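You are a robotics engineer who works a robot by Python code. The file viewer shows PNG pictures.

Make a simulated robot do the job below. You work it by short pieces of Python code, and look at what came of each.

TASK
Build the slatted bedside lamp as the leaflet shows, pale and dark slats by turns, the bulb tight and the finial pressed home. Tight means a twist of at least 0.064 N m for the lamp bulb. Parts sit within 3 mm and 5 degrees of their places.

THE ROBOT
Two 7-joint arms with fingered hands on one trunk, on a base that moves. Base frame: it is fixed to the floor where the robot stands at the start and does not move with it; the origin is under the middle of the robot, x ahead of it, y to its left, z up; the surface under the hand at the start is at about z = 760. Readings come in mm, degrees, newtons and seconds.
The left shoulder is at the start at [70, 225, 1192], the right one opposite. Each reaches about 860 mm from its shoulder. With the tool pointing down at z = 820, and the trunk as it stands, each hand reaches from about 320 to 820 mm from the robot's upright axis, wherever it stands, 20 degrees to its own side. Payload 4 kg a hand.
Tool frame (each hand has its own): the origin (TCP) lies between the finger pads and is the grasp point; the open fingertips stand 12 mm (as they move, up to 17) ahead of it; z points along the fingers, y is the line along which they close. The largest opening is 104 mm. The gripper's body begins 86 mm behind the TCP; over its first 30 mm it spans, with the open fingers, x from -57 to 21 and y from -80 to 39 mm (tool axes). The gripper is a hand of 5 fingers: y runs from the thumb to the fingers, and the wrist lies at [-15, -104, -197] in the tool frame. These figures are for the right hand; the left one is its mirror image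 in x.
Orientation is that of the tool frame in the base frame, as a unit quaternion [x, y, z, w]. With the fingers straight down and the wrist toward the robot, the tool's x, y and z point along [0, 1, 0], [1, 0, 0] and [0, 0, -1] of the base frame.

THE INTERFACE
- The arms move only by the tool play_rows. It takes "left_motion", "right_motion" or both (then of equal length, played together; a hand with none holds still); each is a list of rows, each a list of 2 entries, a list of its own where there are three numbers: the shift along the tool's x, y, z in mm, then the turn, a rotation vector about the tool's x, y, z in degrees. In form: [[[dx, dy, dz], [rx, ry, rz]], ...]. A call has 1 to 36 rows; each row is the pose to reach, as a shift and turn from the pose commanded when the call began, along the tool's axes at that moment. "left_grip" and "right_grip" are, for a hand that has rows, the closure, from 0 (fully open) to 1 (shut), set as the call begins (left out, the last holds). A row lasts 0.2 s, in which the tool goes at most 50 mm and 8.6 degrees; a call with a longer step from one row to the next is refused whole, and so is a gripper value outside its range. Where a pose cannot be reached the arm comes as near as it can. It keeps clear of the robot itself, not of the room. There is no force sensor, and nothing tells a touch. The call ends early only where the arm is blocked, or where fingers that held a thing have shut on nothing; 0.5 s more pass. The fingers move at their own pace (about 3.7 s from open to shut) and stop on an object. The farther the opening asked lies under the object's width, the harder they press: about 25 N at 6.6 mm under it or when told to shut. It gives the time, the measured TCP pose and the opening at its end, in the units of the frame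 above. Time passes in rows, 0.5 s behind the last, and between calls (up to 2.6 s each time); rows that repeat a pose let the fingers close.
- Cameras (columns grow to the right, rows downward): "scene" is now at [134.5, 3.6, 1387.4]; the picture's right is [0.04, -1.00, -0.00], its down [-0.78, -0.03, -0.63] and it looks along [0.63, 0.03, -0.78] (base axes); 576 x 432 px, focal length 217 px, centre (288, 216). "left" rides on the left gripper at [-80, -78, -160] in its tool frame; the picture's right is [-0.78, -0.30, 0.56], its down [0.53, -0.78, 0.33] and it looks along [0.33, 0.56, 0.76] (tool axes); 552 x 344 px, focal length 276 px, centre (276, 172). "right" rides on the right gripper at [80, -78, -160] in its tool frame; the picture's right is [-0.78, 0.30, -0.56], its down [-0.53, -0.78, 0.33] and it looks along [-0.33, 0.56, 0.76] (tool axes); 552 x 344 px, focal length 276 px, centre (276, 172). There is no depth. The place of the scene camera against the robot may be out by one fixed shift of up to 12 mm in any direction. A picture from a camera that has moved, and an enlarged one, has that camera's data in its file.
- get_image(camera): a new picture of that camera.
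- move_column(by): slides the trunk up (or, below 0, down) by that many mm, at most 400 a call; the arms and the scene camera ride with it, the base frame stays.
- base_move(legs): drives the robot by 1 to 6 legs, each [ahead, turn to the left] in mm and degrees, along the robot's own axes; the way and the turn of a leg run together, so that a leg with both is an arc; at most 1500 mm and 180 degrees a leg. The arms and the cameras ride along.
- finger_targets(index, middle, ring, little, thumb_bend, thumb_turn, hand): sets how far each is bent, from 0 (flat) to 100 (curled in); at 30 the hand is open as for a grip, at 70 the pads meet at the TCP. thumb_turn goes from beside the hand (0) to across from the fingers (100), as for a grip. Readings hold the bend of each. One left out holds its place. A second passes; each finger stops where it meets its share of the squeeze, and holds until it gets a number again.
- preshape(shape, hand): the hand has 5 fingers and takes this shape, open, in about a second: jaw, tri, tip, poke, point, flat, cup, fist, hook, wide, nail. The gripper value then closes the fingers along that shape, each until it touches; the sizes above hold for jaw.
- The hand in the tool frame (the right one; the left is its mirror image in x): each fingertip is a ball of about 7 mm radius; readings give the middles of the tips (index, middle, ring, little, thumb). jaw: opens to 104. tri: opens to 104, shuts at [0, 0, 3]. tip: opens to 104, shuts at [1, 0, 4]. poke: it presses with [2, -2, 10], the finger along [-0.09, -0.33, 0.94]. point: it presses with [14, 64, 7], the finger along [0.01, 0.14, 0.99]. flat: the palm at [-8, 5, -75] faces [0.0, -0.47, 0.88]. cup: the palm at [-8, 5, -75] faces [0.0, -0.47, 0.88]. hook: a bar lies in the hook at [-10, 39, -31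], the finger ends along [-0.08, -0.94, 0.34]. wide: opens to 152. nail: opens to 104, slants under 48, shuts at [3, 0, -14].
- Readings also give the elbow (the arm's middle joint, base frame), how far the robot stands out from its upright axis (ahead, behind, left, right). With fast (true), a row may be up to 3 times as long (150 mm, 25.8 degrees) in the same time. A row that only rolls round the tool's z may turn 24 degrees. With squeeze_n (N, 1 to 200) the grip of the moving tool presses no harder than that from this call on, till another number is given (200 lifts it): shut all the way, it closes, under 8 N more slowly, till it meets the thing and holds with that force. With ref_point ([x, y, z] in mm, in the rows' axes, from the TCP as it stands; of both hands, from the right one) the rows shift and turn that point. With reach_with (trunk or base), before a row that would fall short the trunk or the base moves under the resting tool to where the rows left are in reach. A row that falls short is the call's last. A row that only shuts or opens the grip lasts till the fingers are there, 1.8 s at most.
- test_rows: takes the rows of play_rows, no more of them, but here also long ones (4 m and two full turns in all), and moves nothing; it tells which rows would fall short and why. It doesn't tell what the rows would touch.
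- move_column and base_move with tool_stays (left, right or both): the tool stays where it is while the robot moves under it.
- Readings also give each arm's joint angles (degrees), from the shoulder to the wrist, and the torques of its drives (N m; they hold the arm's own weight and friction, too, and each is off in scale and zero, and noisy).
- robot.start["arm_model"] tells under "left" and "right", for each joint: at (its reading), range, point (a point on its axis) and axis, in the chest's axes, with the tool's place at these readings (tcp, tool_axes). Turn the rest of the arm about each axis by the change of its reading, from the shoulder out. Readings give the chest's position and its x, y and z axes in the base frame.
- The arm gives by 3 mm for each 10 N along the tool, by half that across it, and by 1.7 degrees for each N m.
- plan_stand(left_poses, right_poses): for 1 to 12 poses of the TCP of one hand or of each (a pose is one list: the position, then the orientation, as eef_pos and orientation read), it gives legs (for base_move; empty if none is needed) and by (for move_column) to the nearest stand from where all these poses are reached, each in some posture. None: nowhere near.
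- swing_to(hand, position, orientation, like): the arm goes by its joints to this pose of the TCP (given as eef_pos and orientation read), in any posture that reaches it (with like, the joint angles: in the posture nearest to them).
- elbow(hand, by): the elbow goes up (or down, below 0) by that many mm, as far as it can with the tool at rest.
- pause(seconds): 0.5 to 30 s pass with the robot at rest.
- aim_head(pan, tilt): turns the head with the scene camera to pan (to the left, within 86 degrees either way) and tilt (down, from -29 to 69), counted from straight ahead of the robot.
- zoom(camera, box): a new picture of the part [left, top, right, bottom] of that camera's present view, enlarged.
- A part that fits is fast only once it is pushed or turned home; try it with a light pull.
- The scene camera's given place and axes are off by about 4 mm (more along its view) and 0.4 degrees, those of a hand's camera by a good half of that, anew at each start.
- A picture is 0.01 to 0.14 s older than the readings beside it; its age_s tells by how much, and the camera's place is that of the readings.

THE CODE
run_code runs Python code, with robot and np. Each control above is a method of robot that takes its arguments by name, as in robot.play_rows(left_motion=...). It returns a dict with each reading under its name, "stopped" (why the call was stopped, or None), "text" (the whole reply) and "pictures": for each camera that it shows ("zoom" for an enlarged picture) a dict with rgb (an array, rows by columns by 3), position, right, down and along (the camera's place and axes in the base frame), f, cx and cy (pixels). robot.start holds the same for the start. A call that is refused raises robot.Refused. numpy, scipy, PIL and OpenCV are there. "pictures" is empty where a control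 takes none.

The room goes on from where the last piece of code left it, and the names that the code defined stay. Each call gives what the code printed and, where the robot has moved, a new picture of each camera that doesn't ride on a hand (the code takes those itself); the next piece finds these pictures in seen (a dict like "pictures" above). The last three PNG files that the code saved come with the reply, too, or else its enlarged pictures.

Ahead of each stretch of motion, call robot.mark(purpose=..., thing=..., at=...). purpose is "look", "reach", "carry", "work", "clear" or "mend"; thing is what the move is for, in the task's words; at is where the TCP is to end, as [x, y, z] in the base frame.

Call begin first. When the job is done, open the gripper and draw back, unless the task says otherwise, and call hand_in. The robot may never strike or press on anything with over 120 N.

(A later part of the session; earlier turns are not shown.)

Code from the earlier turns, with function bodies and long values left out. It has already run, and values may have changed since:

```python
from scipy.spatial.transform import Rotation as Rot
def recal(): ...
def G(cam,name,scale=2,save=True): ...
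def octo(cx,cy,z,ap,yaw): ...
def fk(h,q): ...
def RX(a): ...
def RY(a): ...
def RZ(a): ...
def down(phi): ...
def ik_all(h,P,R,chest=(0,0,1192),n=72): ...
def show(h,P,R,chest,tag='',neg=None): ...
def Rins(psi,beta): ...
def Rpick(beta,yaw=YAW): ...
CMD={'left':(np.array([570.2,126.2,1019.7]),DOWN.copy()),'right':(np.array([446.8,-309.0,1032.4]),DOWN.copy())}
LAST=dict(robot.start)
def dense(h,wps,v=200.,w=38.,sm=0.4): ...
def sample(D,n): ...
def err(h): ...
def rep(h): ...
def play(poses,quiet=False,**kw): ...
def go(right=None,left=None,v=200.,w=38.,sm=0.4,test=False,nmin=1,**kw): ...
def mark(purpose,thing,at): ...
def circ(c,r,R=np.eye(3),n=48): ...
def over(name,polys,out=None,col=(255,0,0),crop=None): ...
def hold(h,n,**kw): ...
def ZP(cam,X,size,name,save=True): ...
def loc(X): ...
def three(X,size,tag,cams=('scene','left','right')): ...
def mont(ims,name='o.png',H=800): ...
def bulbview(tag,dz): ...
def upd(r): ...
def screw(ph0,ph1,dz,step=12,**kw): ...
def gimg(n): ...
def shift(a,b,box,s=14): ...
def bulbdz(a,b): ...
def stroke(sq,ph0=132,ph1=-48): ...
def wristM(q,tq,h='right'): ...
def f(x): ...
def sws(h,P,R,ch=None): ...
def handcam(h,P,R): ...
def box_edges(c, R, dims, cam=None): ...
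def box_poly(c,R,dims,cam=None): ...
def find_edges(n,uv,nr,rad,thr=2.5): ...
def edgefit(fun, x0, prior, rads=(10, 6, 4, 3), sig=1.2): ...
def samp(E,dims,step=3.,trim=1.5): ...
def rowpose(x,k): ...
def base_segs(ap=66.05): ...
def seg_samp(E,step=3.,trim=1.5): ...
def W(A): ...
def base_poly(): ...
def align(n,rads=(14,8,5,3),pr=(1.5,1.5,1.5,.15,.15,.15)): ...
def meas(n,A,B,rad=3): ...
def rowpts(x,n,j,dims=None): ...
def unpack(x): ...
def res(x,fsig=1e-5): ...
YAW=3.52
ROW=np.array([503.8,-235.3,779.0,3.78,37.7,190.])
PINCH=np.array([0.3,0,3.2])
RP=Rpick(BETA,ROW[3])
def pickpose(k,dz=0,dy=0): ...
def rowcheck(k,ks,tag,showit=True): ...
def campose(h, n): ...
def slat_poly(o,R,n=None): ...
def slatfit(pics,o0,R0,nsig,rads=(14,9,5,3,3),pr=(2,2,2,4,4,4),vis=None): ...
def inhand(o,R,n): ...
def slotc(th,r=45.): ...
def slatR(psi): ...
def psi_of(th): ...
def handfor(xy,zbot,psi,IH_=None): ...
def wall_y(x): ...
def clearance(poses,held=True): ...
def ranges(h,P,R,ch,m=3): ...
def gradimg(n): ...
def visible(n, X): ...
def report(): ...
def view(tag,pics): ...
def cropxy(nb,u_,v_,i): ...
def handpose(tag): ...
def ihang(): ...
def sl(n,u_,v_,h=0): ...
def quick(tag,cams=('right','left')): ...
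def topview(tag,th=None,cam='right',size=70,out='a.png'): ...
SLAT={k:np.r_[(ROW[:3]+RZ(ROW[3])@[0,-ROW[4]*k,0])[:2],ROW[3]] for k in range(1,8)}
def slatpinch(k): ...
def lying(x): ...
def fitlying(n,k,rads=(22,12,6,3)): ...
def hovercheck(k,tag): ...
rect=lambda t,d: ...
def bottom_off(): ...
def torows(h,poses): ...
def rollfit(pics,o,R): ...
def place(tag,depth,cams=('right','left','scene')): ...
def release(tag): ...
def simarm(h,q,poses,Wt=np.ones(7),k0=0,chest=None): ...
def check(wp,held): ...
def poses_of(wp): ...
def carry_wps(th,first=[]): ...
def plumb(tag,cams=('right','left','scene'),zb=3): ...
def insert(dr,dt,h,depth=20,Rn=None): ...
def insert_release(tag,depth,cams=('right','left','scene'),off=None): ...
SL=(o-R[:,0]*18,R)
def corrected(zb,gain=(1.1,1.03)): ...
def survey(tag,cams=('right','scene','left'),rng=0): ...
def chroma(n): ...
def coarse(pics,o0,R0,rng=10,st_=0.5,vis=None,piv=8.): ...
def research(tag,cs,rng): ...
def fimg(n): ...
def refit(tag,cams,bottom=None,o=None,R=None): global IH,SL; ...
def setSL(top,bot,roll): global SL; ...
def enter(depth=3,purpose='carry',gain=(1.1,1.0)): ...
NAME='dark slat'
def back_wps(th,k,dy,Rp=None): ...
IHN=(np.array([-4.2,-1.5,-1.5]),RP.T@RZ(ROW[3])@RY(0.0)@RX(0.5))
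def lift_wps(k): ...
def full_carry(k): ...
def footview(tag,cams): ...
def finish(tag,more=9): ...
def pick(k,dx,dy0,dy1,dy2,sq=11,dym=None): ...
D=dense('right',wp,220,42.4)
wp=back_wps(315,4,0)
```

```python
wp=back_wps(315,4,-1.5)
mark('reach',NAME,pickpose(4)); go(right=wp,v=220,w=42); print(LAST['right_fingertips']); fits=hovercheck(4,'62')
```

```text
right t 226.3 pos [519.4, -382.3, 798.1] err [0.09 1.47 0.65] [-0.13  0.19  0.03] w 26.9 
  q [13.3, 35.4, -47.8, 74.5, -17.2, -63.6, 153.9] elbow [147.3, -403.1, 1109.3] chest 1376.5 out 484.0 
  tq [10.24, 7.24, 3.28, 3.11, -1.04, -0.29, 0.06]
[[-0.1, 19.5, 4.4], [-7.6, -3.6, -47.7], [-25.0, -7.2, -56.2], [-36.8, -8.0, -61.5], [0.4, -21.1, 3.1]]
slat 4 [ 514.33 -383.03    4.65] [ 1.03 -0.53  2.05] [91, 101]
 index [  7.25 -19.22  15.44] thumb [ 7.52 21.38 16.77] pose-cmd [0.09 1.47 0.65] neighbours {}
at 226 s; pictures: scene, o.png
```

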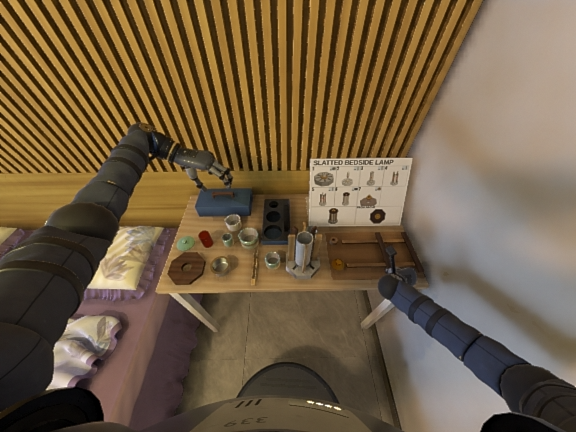

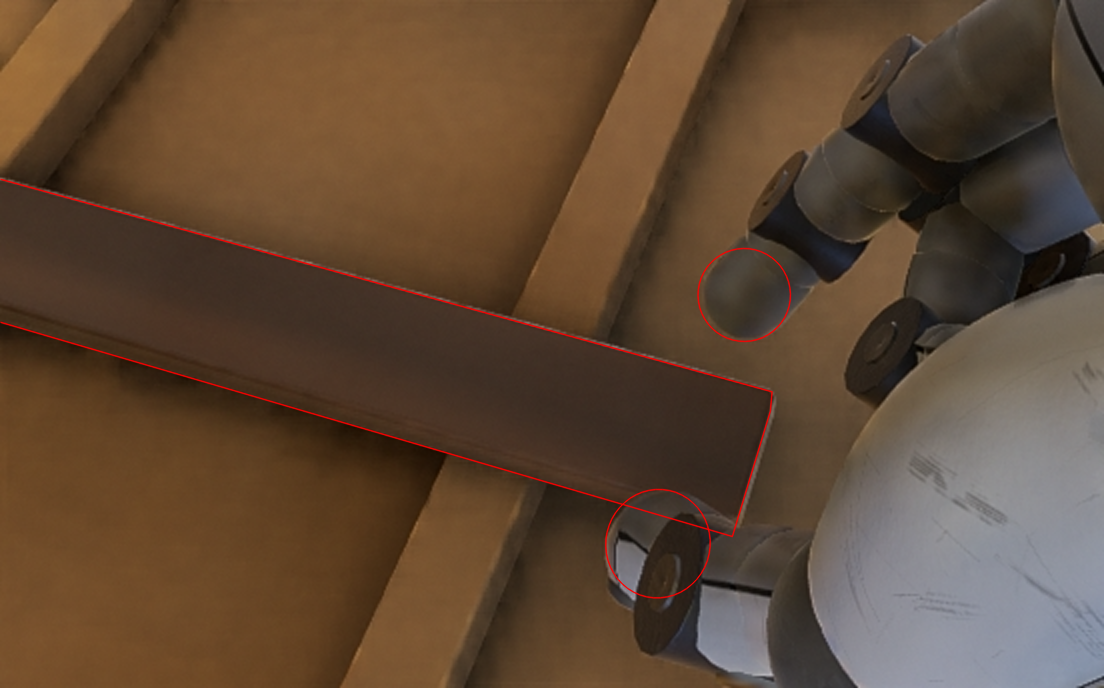

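```python
SLAT[4]=fits[4]; pick(4,0.3,-0.8,-0.8,-0.8)
print(LAST['right_opening'] if 'right_opening' in LAST else [k for k in LAST])
del SLAT[4]
TH=135; IH=IHN; wp=full_carry(4); check(wp,True)
```

```text
right t 229.0 pos [519.1, -384.4, 781.8] err [-0.57  0.15  0.35] [-0.13  0.19  0.03] w 18.0 
  q [13.6, 33.6, -47.9, 70.2, -18.8, -61.0, 155.2] elbow [151.3, -393.8, 1108.3] chest 1376.5 out 475.0 
  tq [10.1, 7.36, 3.24, 3.31, -0.93, -0.25, 0.06]
[[-0.2, 14.6, 4.3], [-7.7, -4.7, -56.9], [-24.9, -6.5, -63.1], [-36.0, -7.2, -67.5], [0.2, -15.2, 3.0]]
['stopped', 'text', 't', 'left_eef_pos', 'left_orientation', 'left_grip_width', 'left_shape', 'left_bend', 'left_fingertips', 'left_joint angles', 'left_joint torques', 'left_elbow', 'right_eef_pos', 'right_orientation', 'right_grip_width', 'right_shape', 'right_bend', 'right_fingertips', 'right_joint angles', 'right_joint torques', 'right_elbow', 'trunk travel left (down, up)', 'robot x, y, heading', 'stands out', 'chest position', 'chest axes', 'head pan, tilt', 'pictures', 'arm_model', "left joints allow a turn about the tool's z of", "right joints allow a turn about the tool's z of"]
40 every row is in reach
right fingertips at the last pose, as now bent (base frame): [[502.0, 3.0, 984.0], [487.0, -43.0, 1025.0], [492.0, -43.0, 1042.0], [494.0, -41.0, 1055.0], [525.0, -18.0, 984.0]]
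{'lamp': (16, 39), 'base': (5, 39), 'finial': (28, 16), 'cupA': (118, 12), 'cupB': (61, 36), 'holder': (73, 11), 'slat180': (23, 39), 'slat0': (51, 39), 'slat90': (21, 39), 'slat270': (43, 39), 'slat45': (37, 39), 'slat315': (57, 39), 'wall': (109, 0), 'leaf': (59, 0), 'rack': (16, 39)}
end [  68.   36. -106.   85.  -22.   31.   10.] [ 325. -404. 1269.] elbow min -435 min |q6| 4 q7 max 155
at 229 s; pictures: scene
```

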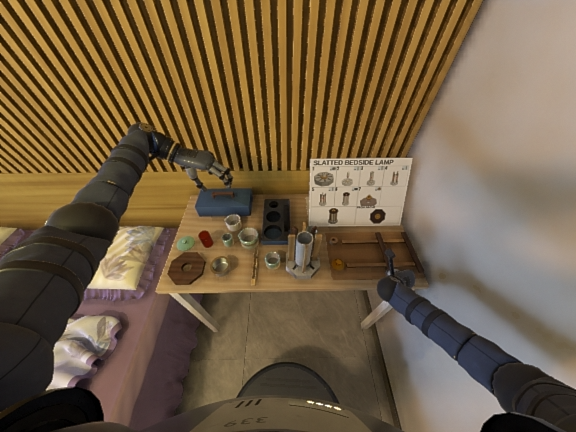

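```python
mark('carry',NAME,wp[-1][0]); go(right=wp,v=220,w=42.4); print(LAST['right_fingertips']); survey('63',('right','left','scene'),7)
```

```text
right t 237.3 pos [511.8, -9.9, 983.6] err [-0.13  0.49 -0.8 ] [ 0.11  0.12 -0.2 ] w 18.0 
  q [68.2, 36.3, -106.4, 85.3, -21.2, 30.9, 9.5] elbow [324.9, -405.3, 1267.9] chest 1377.5 out 481.0 
  tq [16.58, 1.66, 6.17, 1.26, 0.48, 0.29, 0.1]
[[-0.2, 14.6, 4.3], [-7.5, -3.2, -59.3], [-24.8, -5.5, -64.7], [-37.3, -5.3, -70.7], [0.2, -15.2, 3.0]]
r63b [ 0.33  0.6   0.9  -0.04  0.02  0.02] [23, 28]
l63b [ 0.68 -0.59 -0.33 -0.11 -0.01 -0.08] [146, 147]
s63b [-0.46 -0.01  1.09 -0.02  0.02 -0.01] [146, 151]
coarse [0. 0. 1.] 282
fit [-0.18 -2.01  0.77  0.    0.24  1.13] sd [0.16 0.16 0.18 0.01 0.04 0.04] n ['l', 'r', 's'] [-0.32 -0.09 -0.15  0.2   0.    0.2   0.04  0.12 -0.03] [215, 314]
roll [1.46 0.87 0.11] [55, 60]
fit [ 0.11 -0.22  0.42  0.    0.12  0.08] sd [0.15 0.14 0.17 0.01 0.02 0.03] n ['l', 'r', 's'] [-0.47 -0.14 -0.31  0.42  0.02  0.38  0.03  0.12 -0.09] [362, 545]
top (rad,tan,z) [  3.82  -0.21 194.64] bottom [-2.99 -2.02  4.77] rot [-0.58  2.05 -1.77] ih [-3.54  0.89 -2.47]
droop,yaw,roll [0.34 2.22 1.95]
at 237 s; pictures: scene, a.png, b.png
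```

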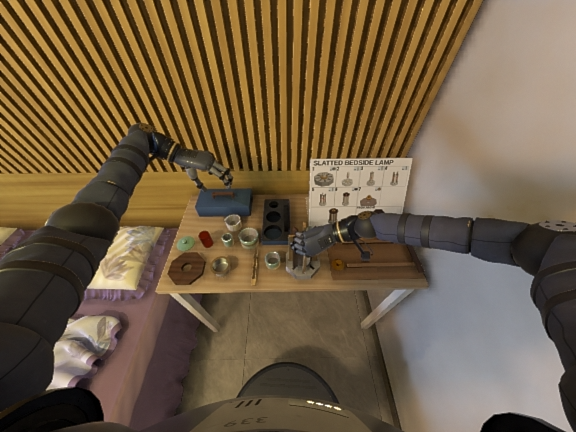

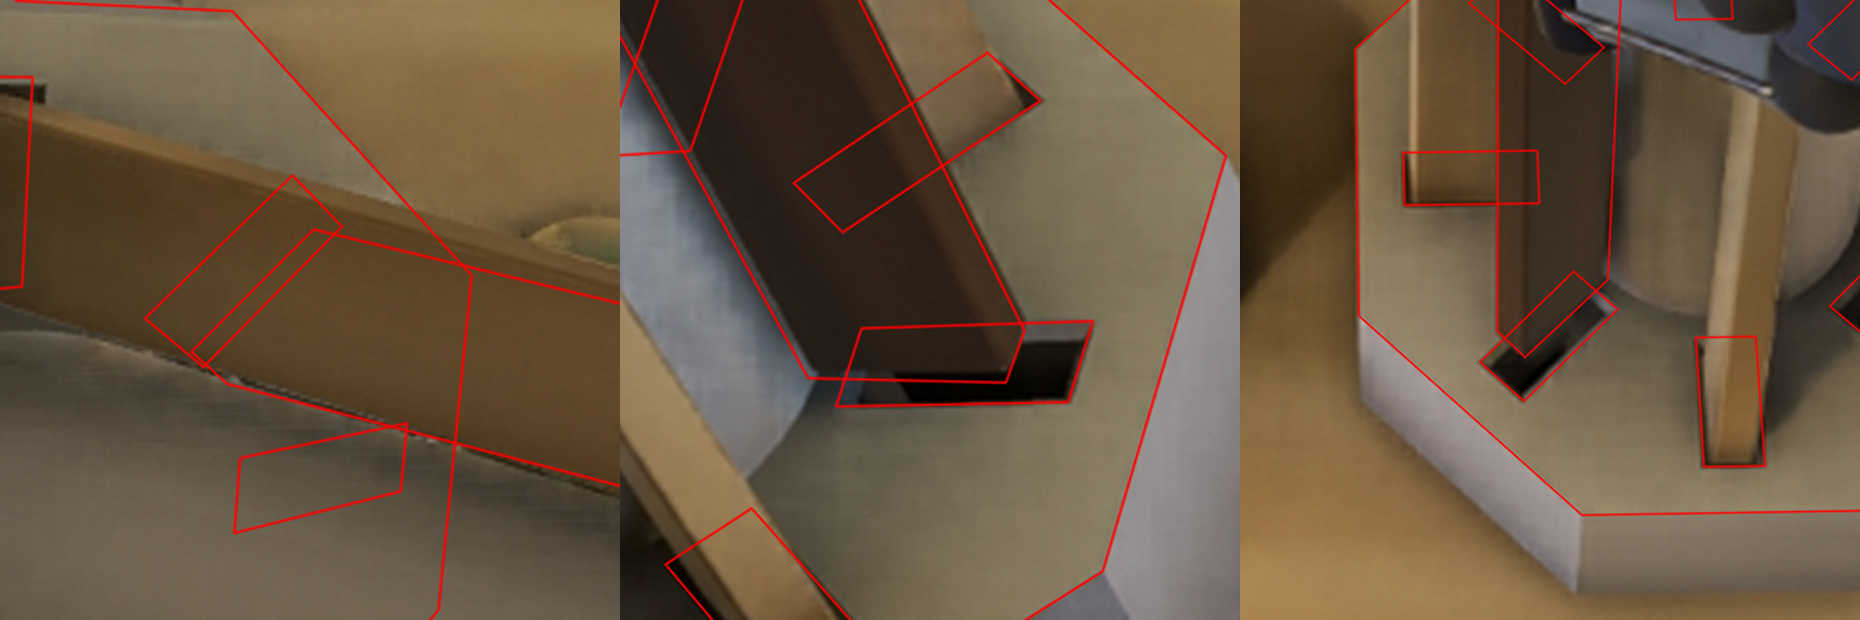

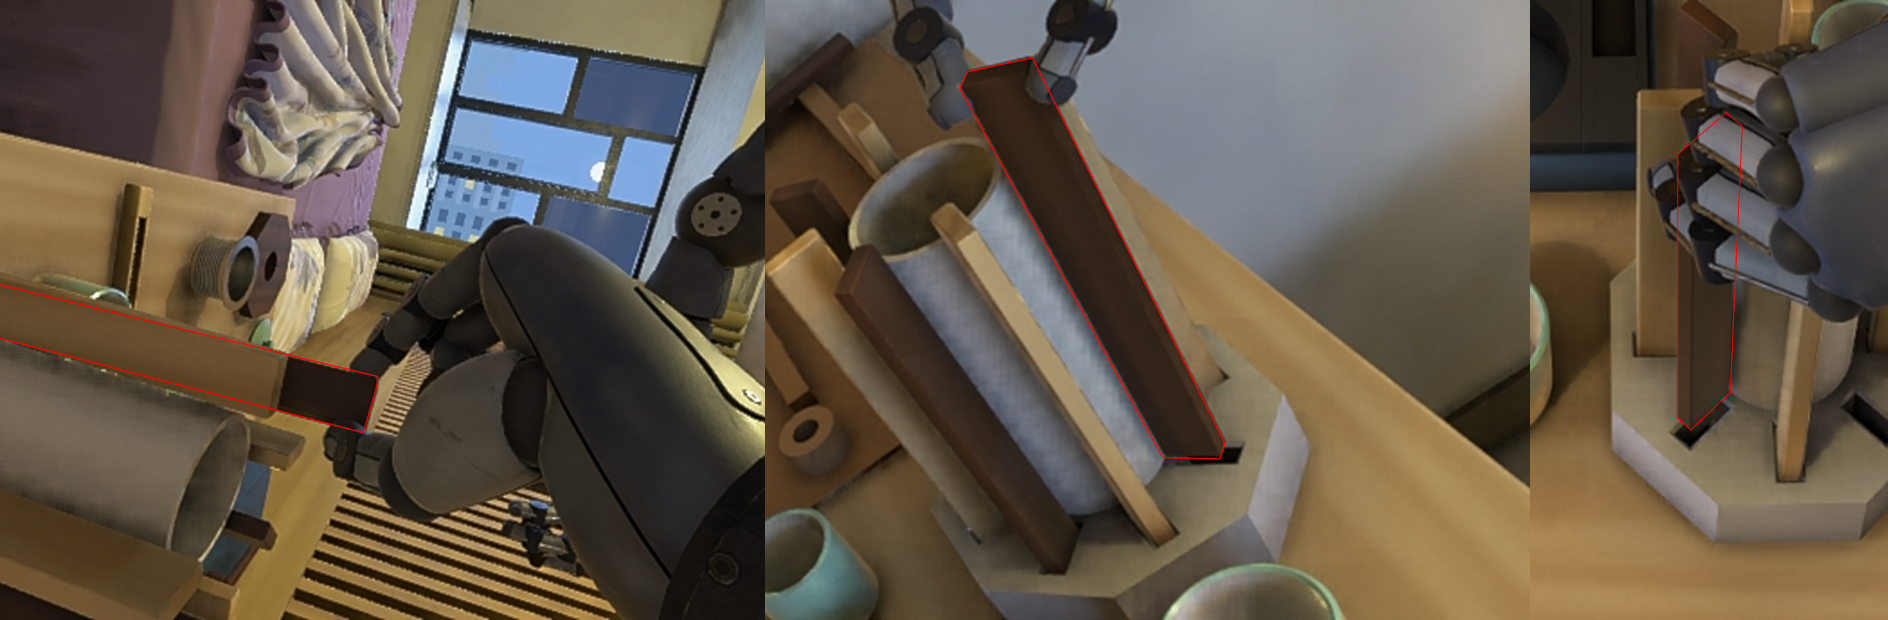

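```python
refit('63','ls',o=SL[0],R=SL[1])
```

```text
fit [ 0.28 -0.31  0.25  0.    0.08  0.07] sd [0.22 0.19 0.18 0.01 0.04 0.04] n ['l', 's'] [-0.22 -0.03 -0.12  0.21  0.03  0.07] [178, 271]
roll [-0.79  0.16 -0.05] [47, 51]
fit [ 0.09 -0.02  0.02  0.   -0.05  0.02] sd [0.21 0.18 0.17 0.01 0.02 0.03] n ['l', 's'] [-0.27 -0.26 -0.11  0.27  0.26  0.09] [308, 471]
top (rad,tan,z) [  4.14   0.04 194.25] bottom [-2.97 -1.87  4.4 ] rot [-0.59  2.14 -0.98] ih [-3.09  1.21 -2.46]
at 237 s; pictures: a.png, b.png
```

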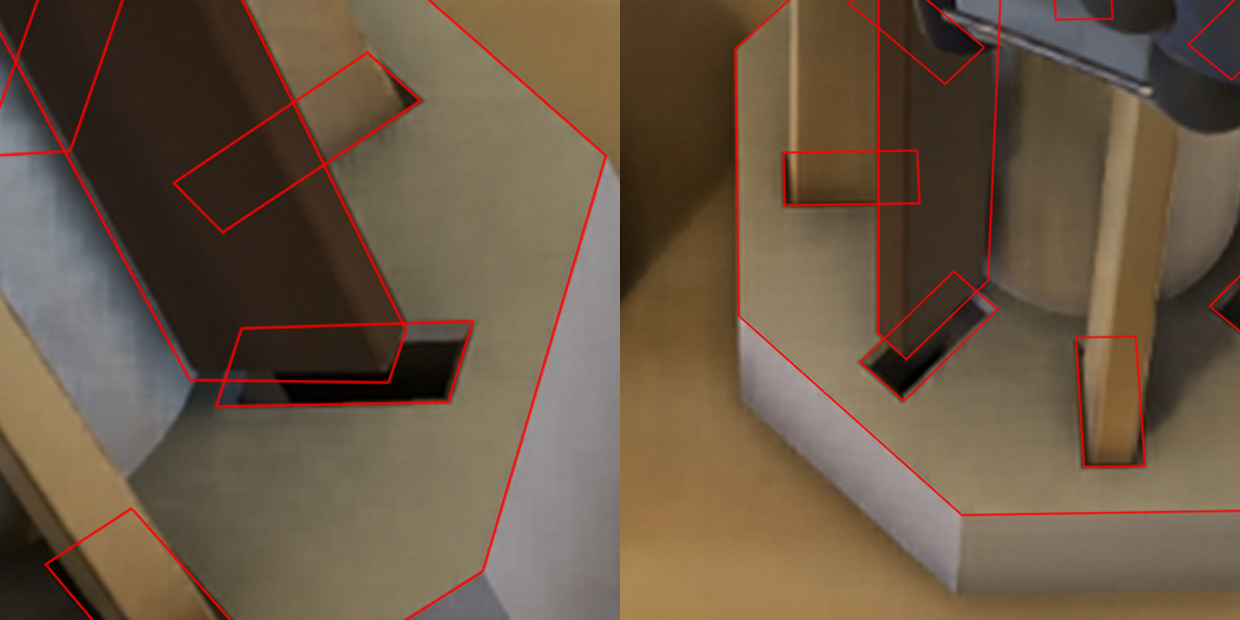

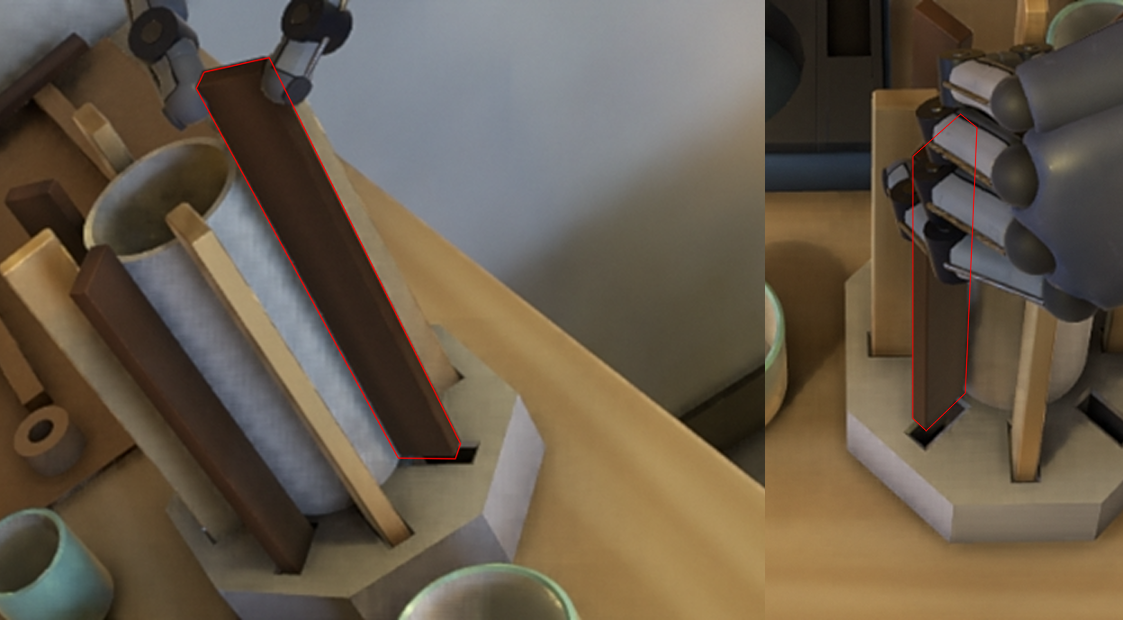

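```python
enter(4); footview('64',('left','scene'))
```

```text
right t 238.6 pos [513.6, -12.2, 978.6] err [-1.36  0.83  2.5 ] [ 0.04 -0.02  0.16] w 16.6 
  q [67.0, 35.1, -105.4, 81.1, -20.0, 35.9, 8.7] elbow [324.9, -396.9, 1262.5] chest 1377.5 out 475.0 
  tq [15.22, 2.6, 5.05, 0.93, 0.34, 0.3, 0.16]
[[-0.2, 14.6, 4.3], [-7.5, -3.2, -59.3], [-25.1, -4.6, -66.0], [-37.3, -5.3, -70.7], [0.2, -15.2, 3.0]]
at 239 s; pictures: scene, a.png
```

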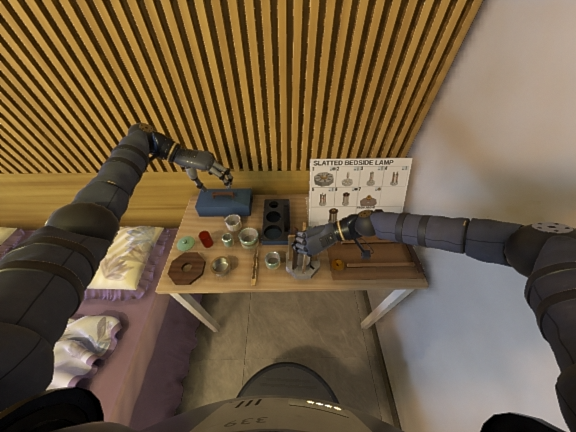

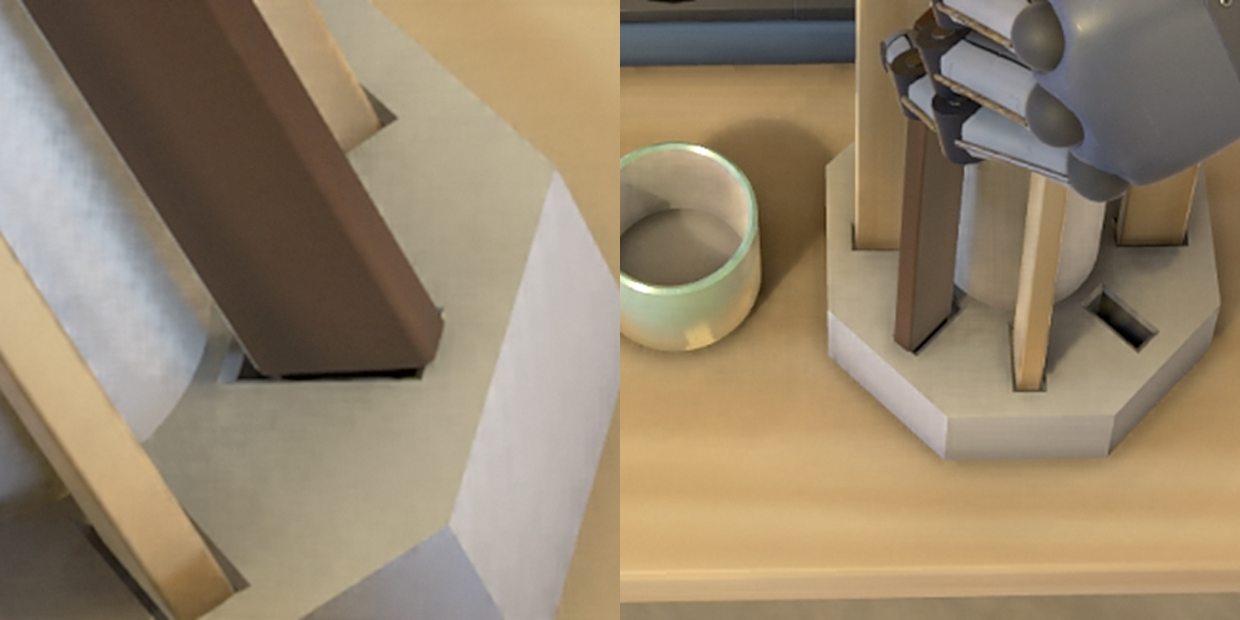

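```python
survey('65',('left','scene'),4)
```

```text
l65b [ 0.82 -0.57 -0.36 -0.12 -0.02 -0.1 ] [148, 149]
s65b [-0.69 -0.26  1.12 -0.04  0.03 -0.02] [147, 152]
Traceback (most recent call last):
  File "code107", line 1, in <module>
    survey('65',('left','scene'),4)
    ~~~~~~^^^^^^^^^^^^^^^^^^^^^^^^^
  File "code85", line 13, in survey
    p,Rh=handpose(tag); o,R=p+Rh@IH[0],Rh@IH[1]
         ~~~~~~~~^^^^^
  File "code55", line 6, in handpose
    p,Rh=campose('right','r'+tag)
         ~~~~~~~^^^^^^^^^^^^^^^^^
  File "code46", line 24, in campose
    p=RAW[n]; M=np.array([p['right'],p['down'],p['along']]).T; R=M@CM[h].T; U,_,Vt=np.linalg.svd(R); R=U@Vt
      ~~~^^^
KeyError: 'r65'
at 239 s; pictures: 663_zoom.png, 665_zoom.png, 667_zoom.png
```

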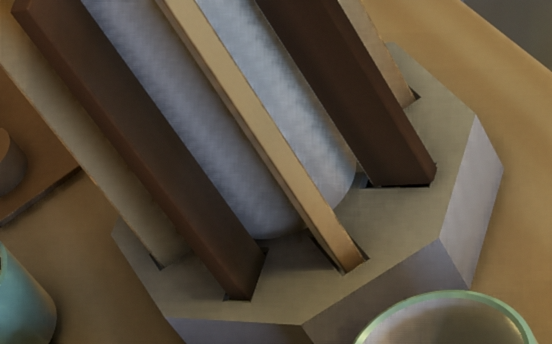

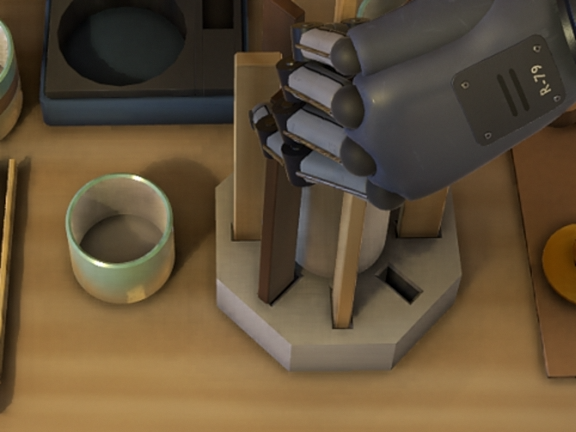

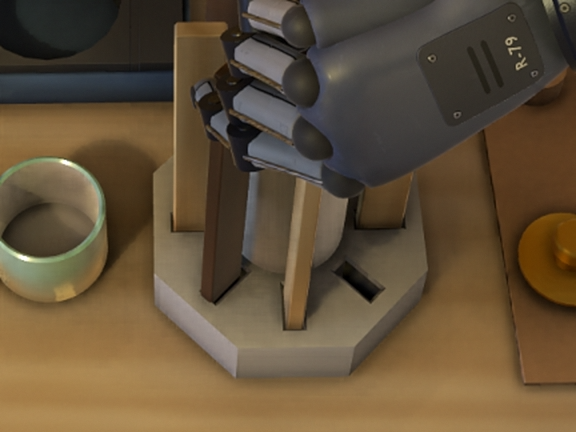

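```python
survey('65',('right','left','scene'),4); print(CMD['right'][0], campose('right','r65')[0])
```

```text
r65b [ 0.85  0.13 -0.03 -0.04 -0.02  0.  ] [24, 29]
l65b [ 0.87 -0.43 -0.37 -0.11 -0.03 -0.1 ] [146, 147]
s65b [-0.75 -0.18  1.1  -0.04  0.03 -0.03] [147, 152]
coarse [ 0.    1.25 -0.5 ] 268
fit [ 1.06  1.52 -1.85  0.   -0.91 -0.47] sd [0.15 0.17 0.18 0.01 0.05 0.04] n ['l', 'r', 's'] [-0.27 -0.02 -0.15  0.25 -0.05 -0.08  0.11  0.1   0.06] [179, 261]
fit [-0.1   0.13 -0.09  0.   -0.04 -0.04] sd [0.15 0.15 0.17 0.01 0.03 0.03] n ['l', 'r', 's'] [-0.4  -0.08 -0.25  0.36 -0.02  0.27  0.05  0.1   0.  ] [302, 434]
top (rad,tan,z) [ -0.66  -0.24 188.78] bottom [ 2.25 -0.57 -1.2 ] rot [-0.1  -0.88  0.32] ih [-3.41 -0.57 -0.52]
droop,yaw,roll [0.69 1.31 1.15]
[514.96 -13.03 976.1 ] [513.6 -12.2 978.6]
at 239 s; pictures: a.png, b.png
```

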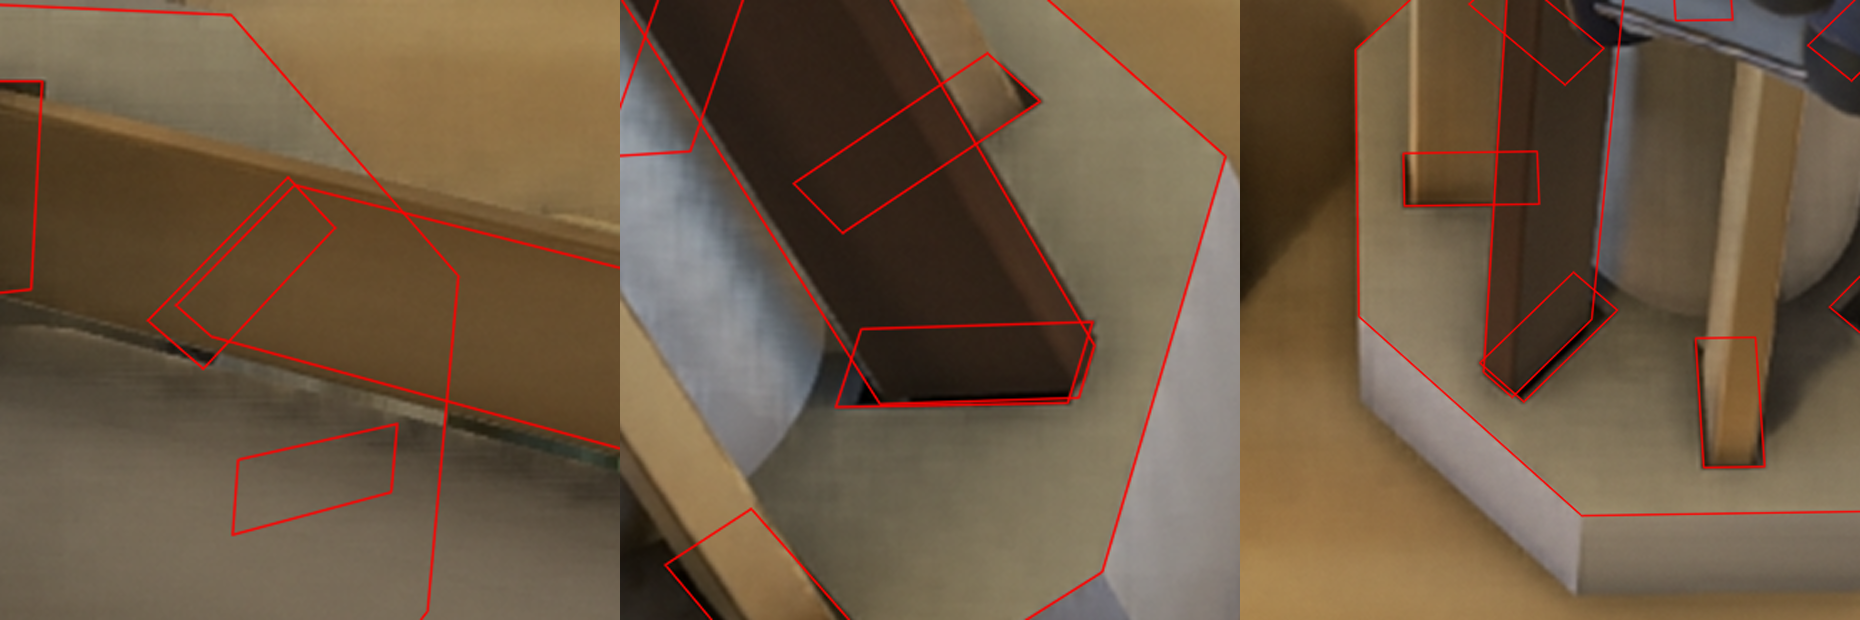

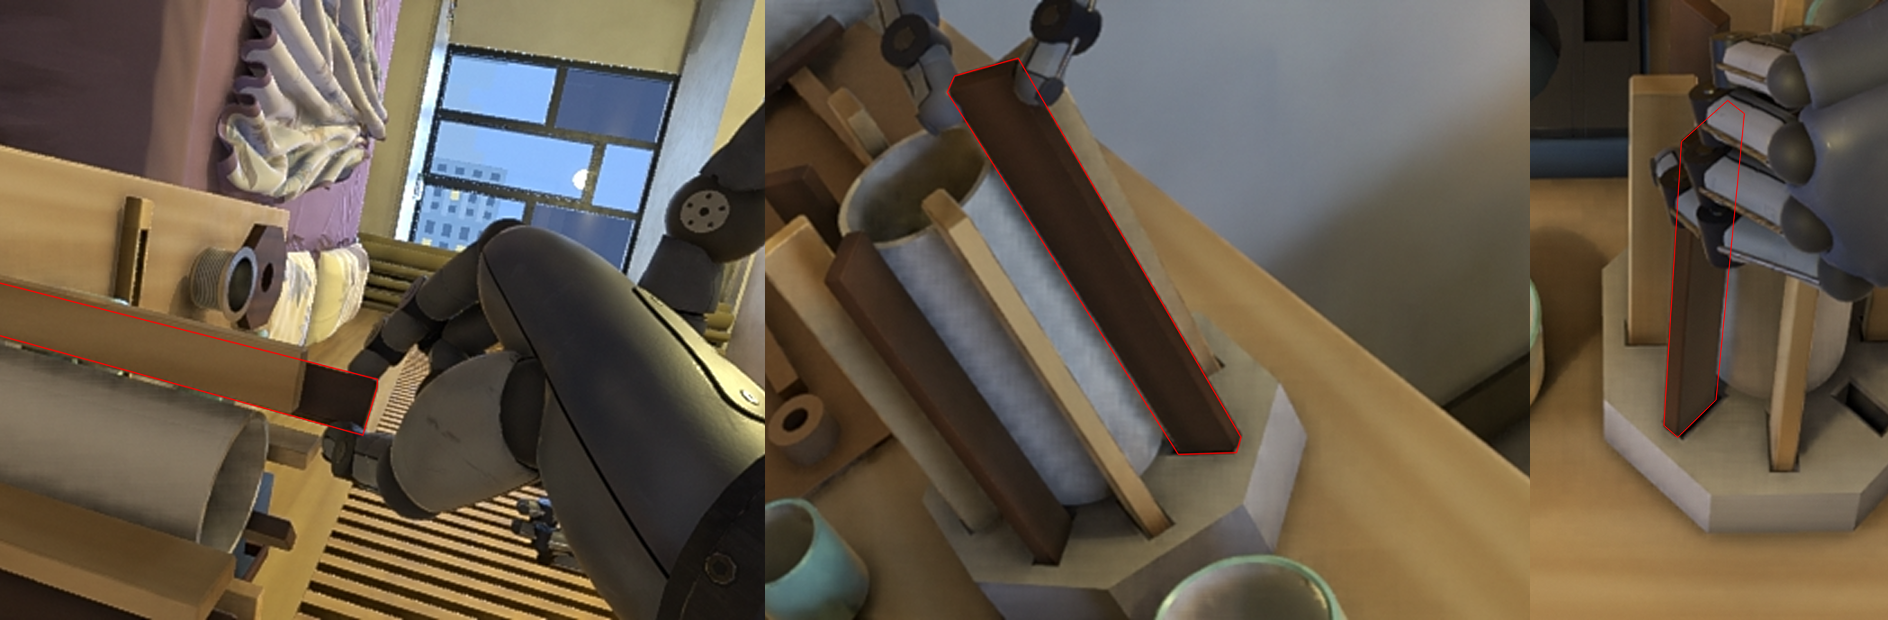

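```python
def nudge(drad,dtan,dz,top=(0,0)):
    # swing the foot about the pinch
    p,Rh=CMD['right']; F=RZ(TH+YAW); d=F@[drad,dtan,0]
    D=Rot.from_rotvec(np.cross([0,0,-1],d)/182.).as_matrix(); piv=p+Rh@[0,0,3.5]
    return piv+D@(p-piv)+F@[top[0],top[1],dz],D@Rh
P,Rh=nudge(-2.2,0.5,5); mark('mend',NAME,P)
go(right=[(P,Rh)],v=20,w=10); survey('66',('right','left','scene'),0)
```

```text
right t 239.7 pos [513.9, -12.8, 981.7] err [-1.05  0.21  0.59] [0.1  0.05 0.09] w 16.6 
  q [67.9, 35.4, -106.0, 82.3, -20.6, 34.9, 9.6] elbow [325.0, -401.1, 1267.2] chest 1377.5 out 477.0 
  tq [17.31, 2.24, 5.9, 1.45, 0.46, 0.23, 0.16]
r66b [-0.36  0.29  0.58 -0.02 -0.    0.01] [25, 29]
l66b [ 0.54 -0.35 -0.31 -0.09  0.   -0.1 ] [145, 148]
s66b [-0.35  0.42  0.93  0.    0.01 -0.02] [145, 153]
fit [-0.41 -0.95  0.68  0.   -0.29 -0.04] sd [0.15 0.16 0.18 0.01 0.03 0.05] n ['l', 'r', 's'] [-0.07 -0.12  0.12  0.11 -0.01 -0.02 -0.09  0.13 -0.03] [217, 325]
roll [-0.28 -0.3   0.17] [60, 60]
fit [-0.21 -0.17 -0.26 -0.   -0.02  0.05] sd [0.15 0.15 0.17 0.01 0.02 0.03] n ['l', 'r', 's'] [-0.06  0.04  0.07  0.21  0.01  0.   -0.15 -0.05 -0.04] [382, 533]
top (rad,tan,z) [ -0.13  -0.14 191.31] bottom [0.55 0.98 1.32] rot [ 0.34 -0.21  0.64] ih [-3.66  0.57 -1.19]
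droop,yaw,roll [0.38 1.32 0.88]
at 240 s; pictures: scene, a.png, b.png
```

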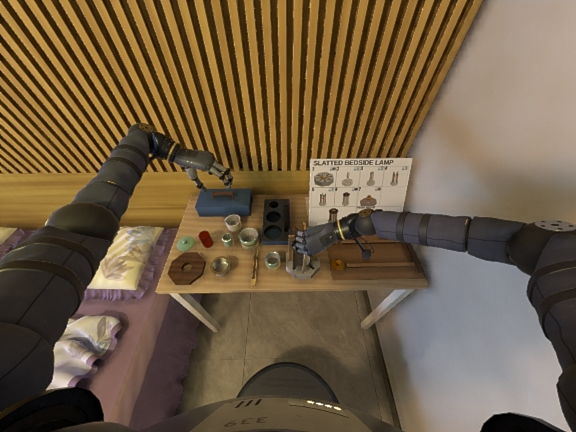

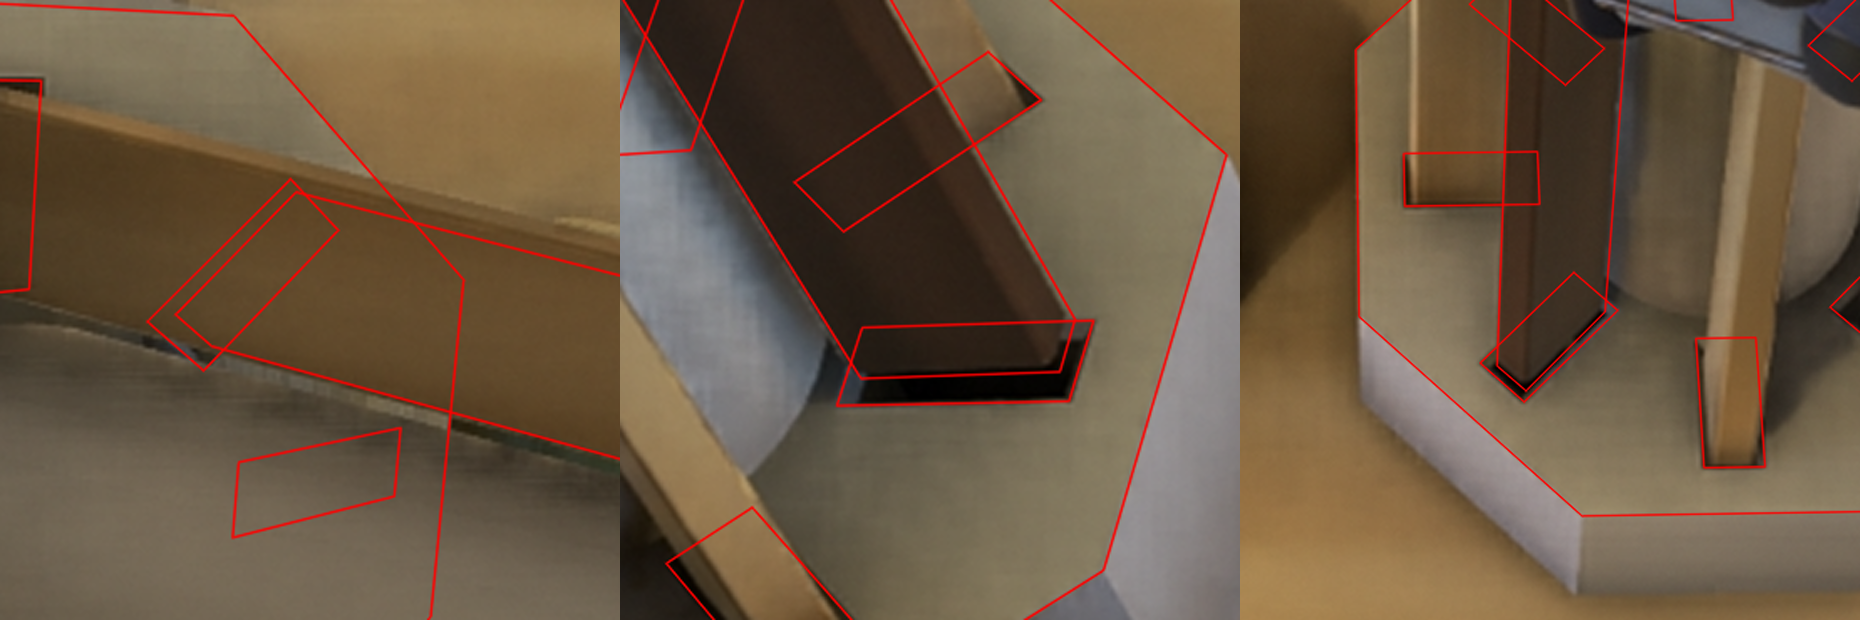

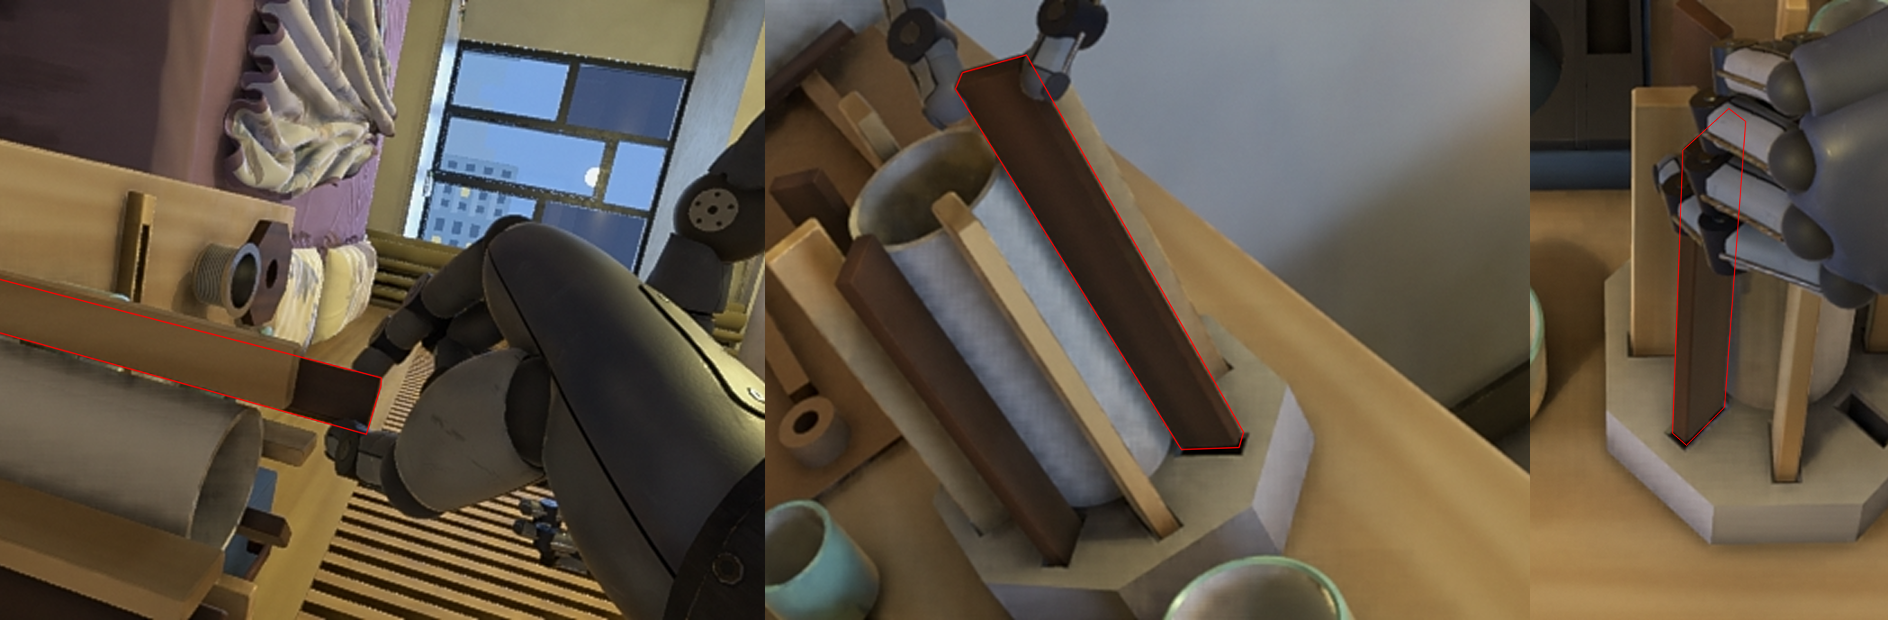

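```python
P,Rh=nudge(-0.5,-0.6,-6.5); mark('carry',NAME,P)
go(right=[(P+[0,0,5.7],Rh,6),(P,Rh,18)],w=9,sm=0.2); footview('67',('left','scene'))
```

```text
right t 240.7 pos [515.3, -12.2, 976.3] err [0.36 0.81 1.7 ] [0.04 0.11 0.06] w 16.6 
  q [67.1, 35.0, -105.7, 81.1, -20.5, 35.3, 8.8] elbow [328.3, -397.9, 1264.0] chest 1377.5 out 474.0 
  tq [16.42, 1.75, 6.22, 1.07, 0.55, 0.37, 0.07]
at 241 s; pictures: scene, a.png
```

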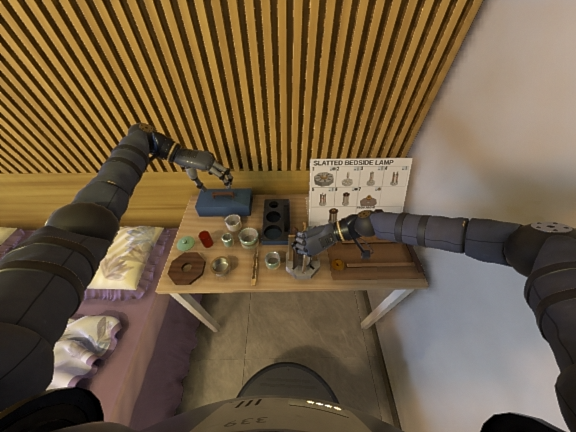

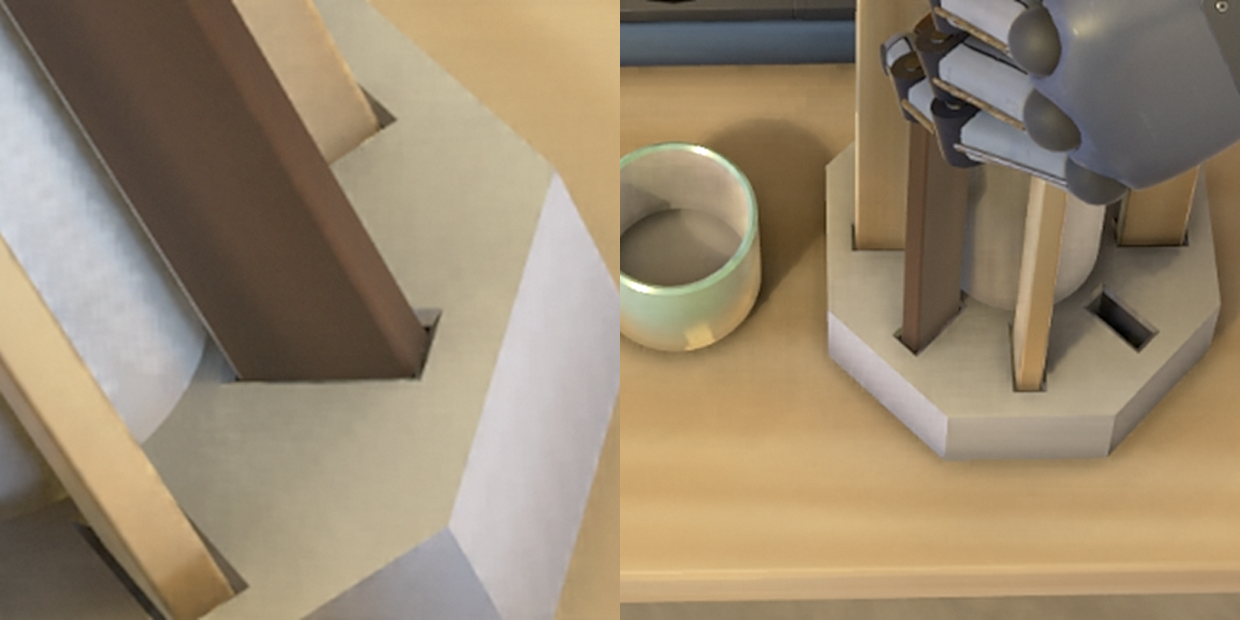

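```python
finish('68',8.5)
```

```text
right t 241.6 pos [514.6, -13.0, 966.9] err [-0.34  0.01  0.8 ] [ 0.09  0.48 -0.12] w 16.6 
  q [65.8, 34.4, -105.3, 79.7, -20.5, 35.7, 7.9] elbow [327.7, -395.3, 1259.1] chest 1377.5 out 472.0 
  tq [16.66, 1.97, 6.01, 1.33, 0.54, 0.33, 0.08]
[[-0.1, 21.1, 4.8], [-8.6, -5.5, -47.8], [-25.1, -6.3, -58.0], [-35.9, -7.7, -62.4], [0.1, -22.2, 2.8]]
at 243 s; pictures: scene, b.png
```

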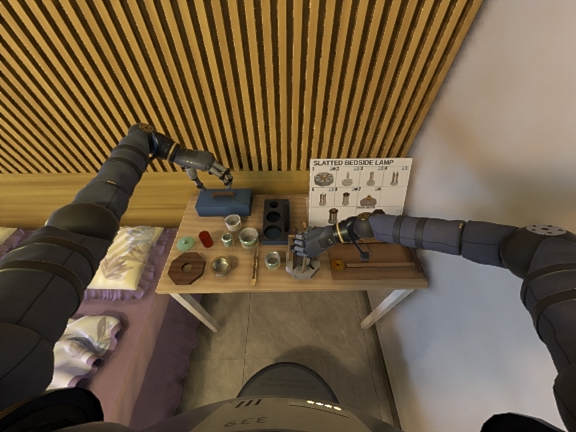

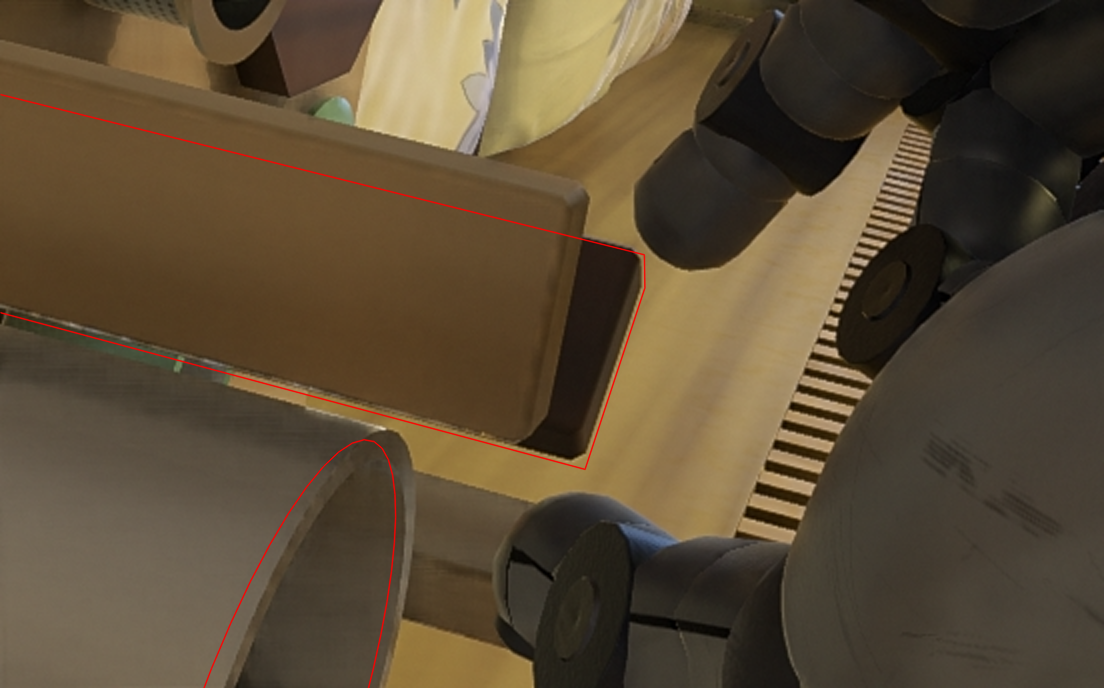

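```python
print(PINCH,ROW,RP)
ZP('scene',[580,-490,780],260,'s69',False)
wall=[np.array([[x,-563+0.058*(x-70),760.5] for x in (450,800)])]
over('s69',slat_poly(*lying(SLAT[7]),'s69')+wall,'a.png')
```

```text
[0.3 0.  3.2] [ 503.8  -235.3   779.      3.78   37.7   190.  ] [[ 0.82  0.07  0.57]
 [ 0.05 -1.    0.04]
 [ 0.57  0.   -0.82]]
at 243 s; pictures: a.png
```

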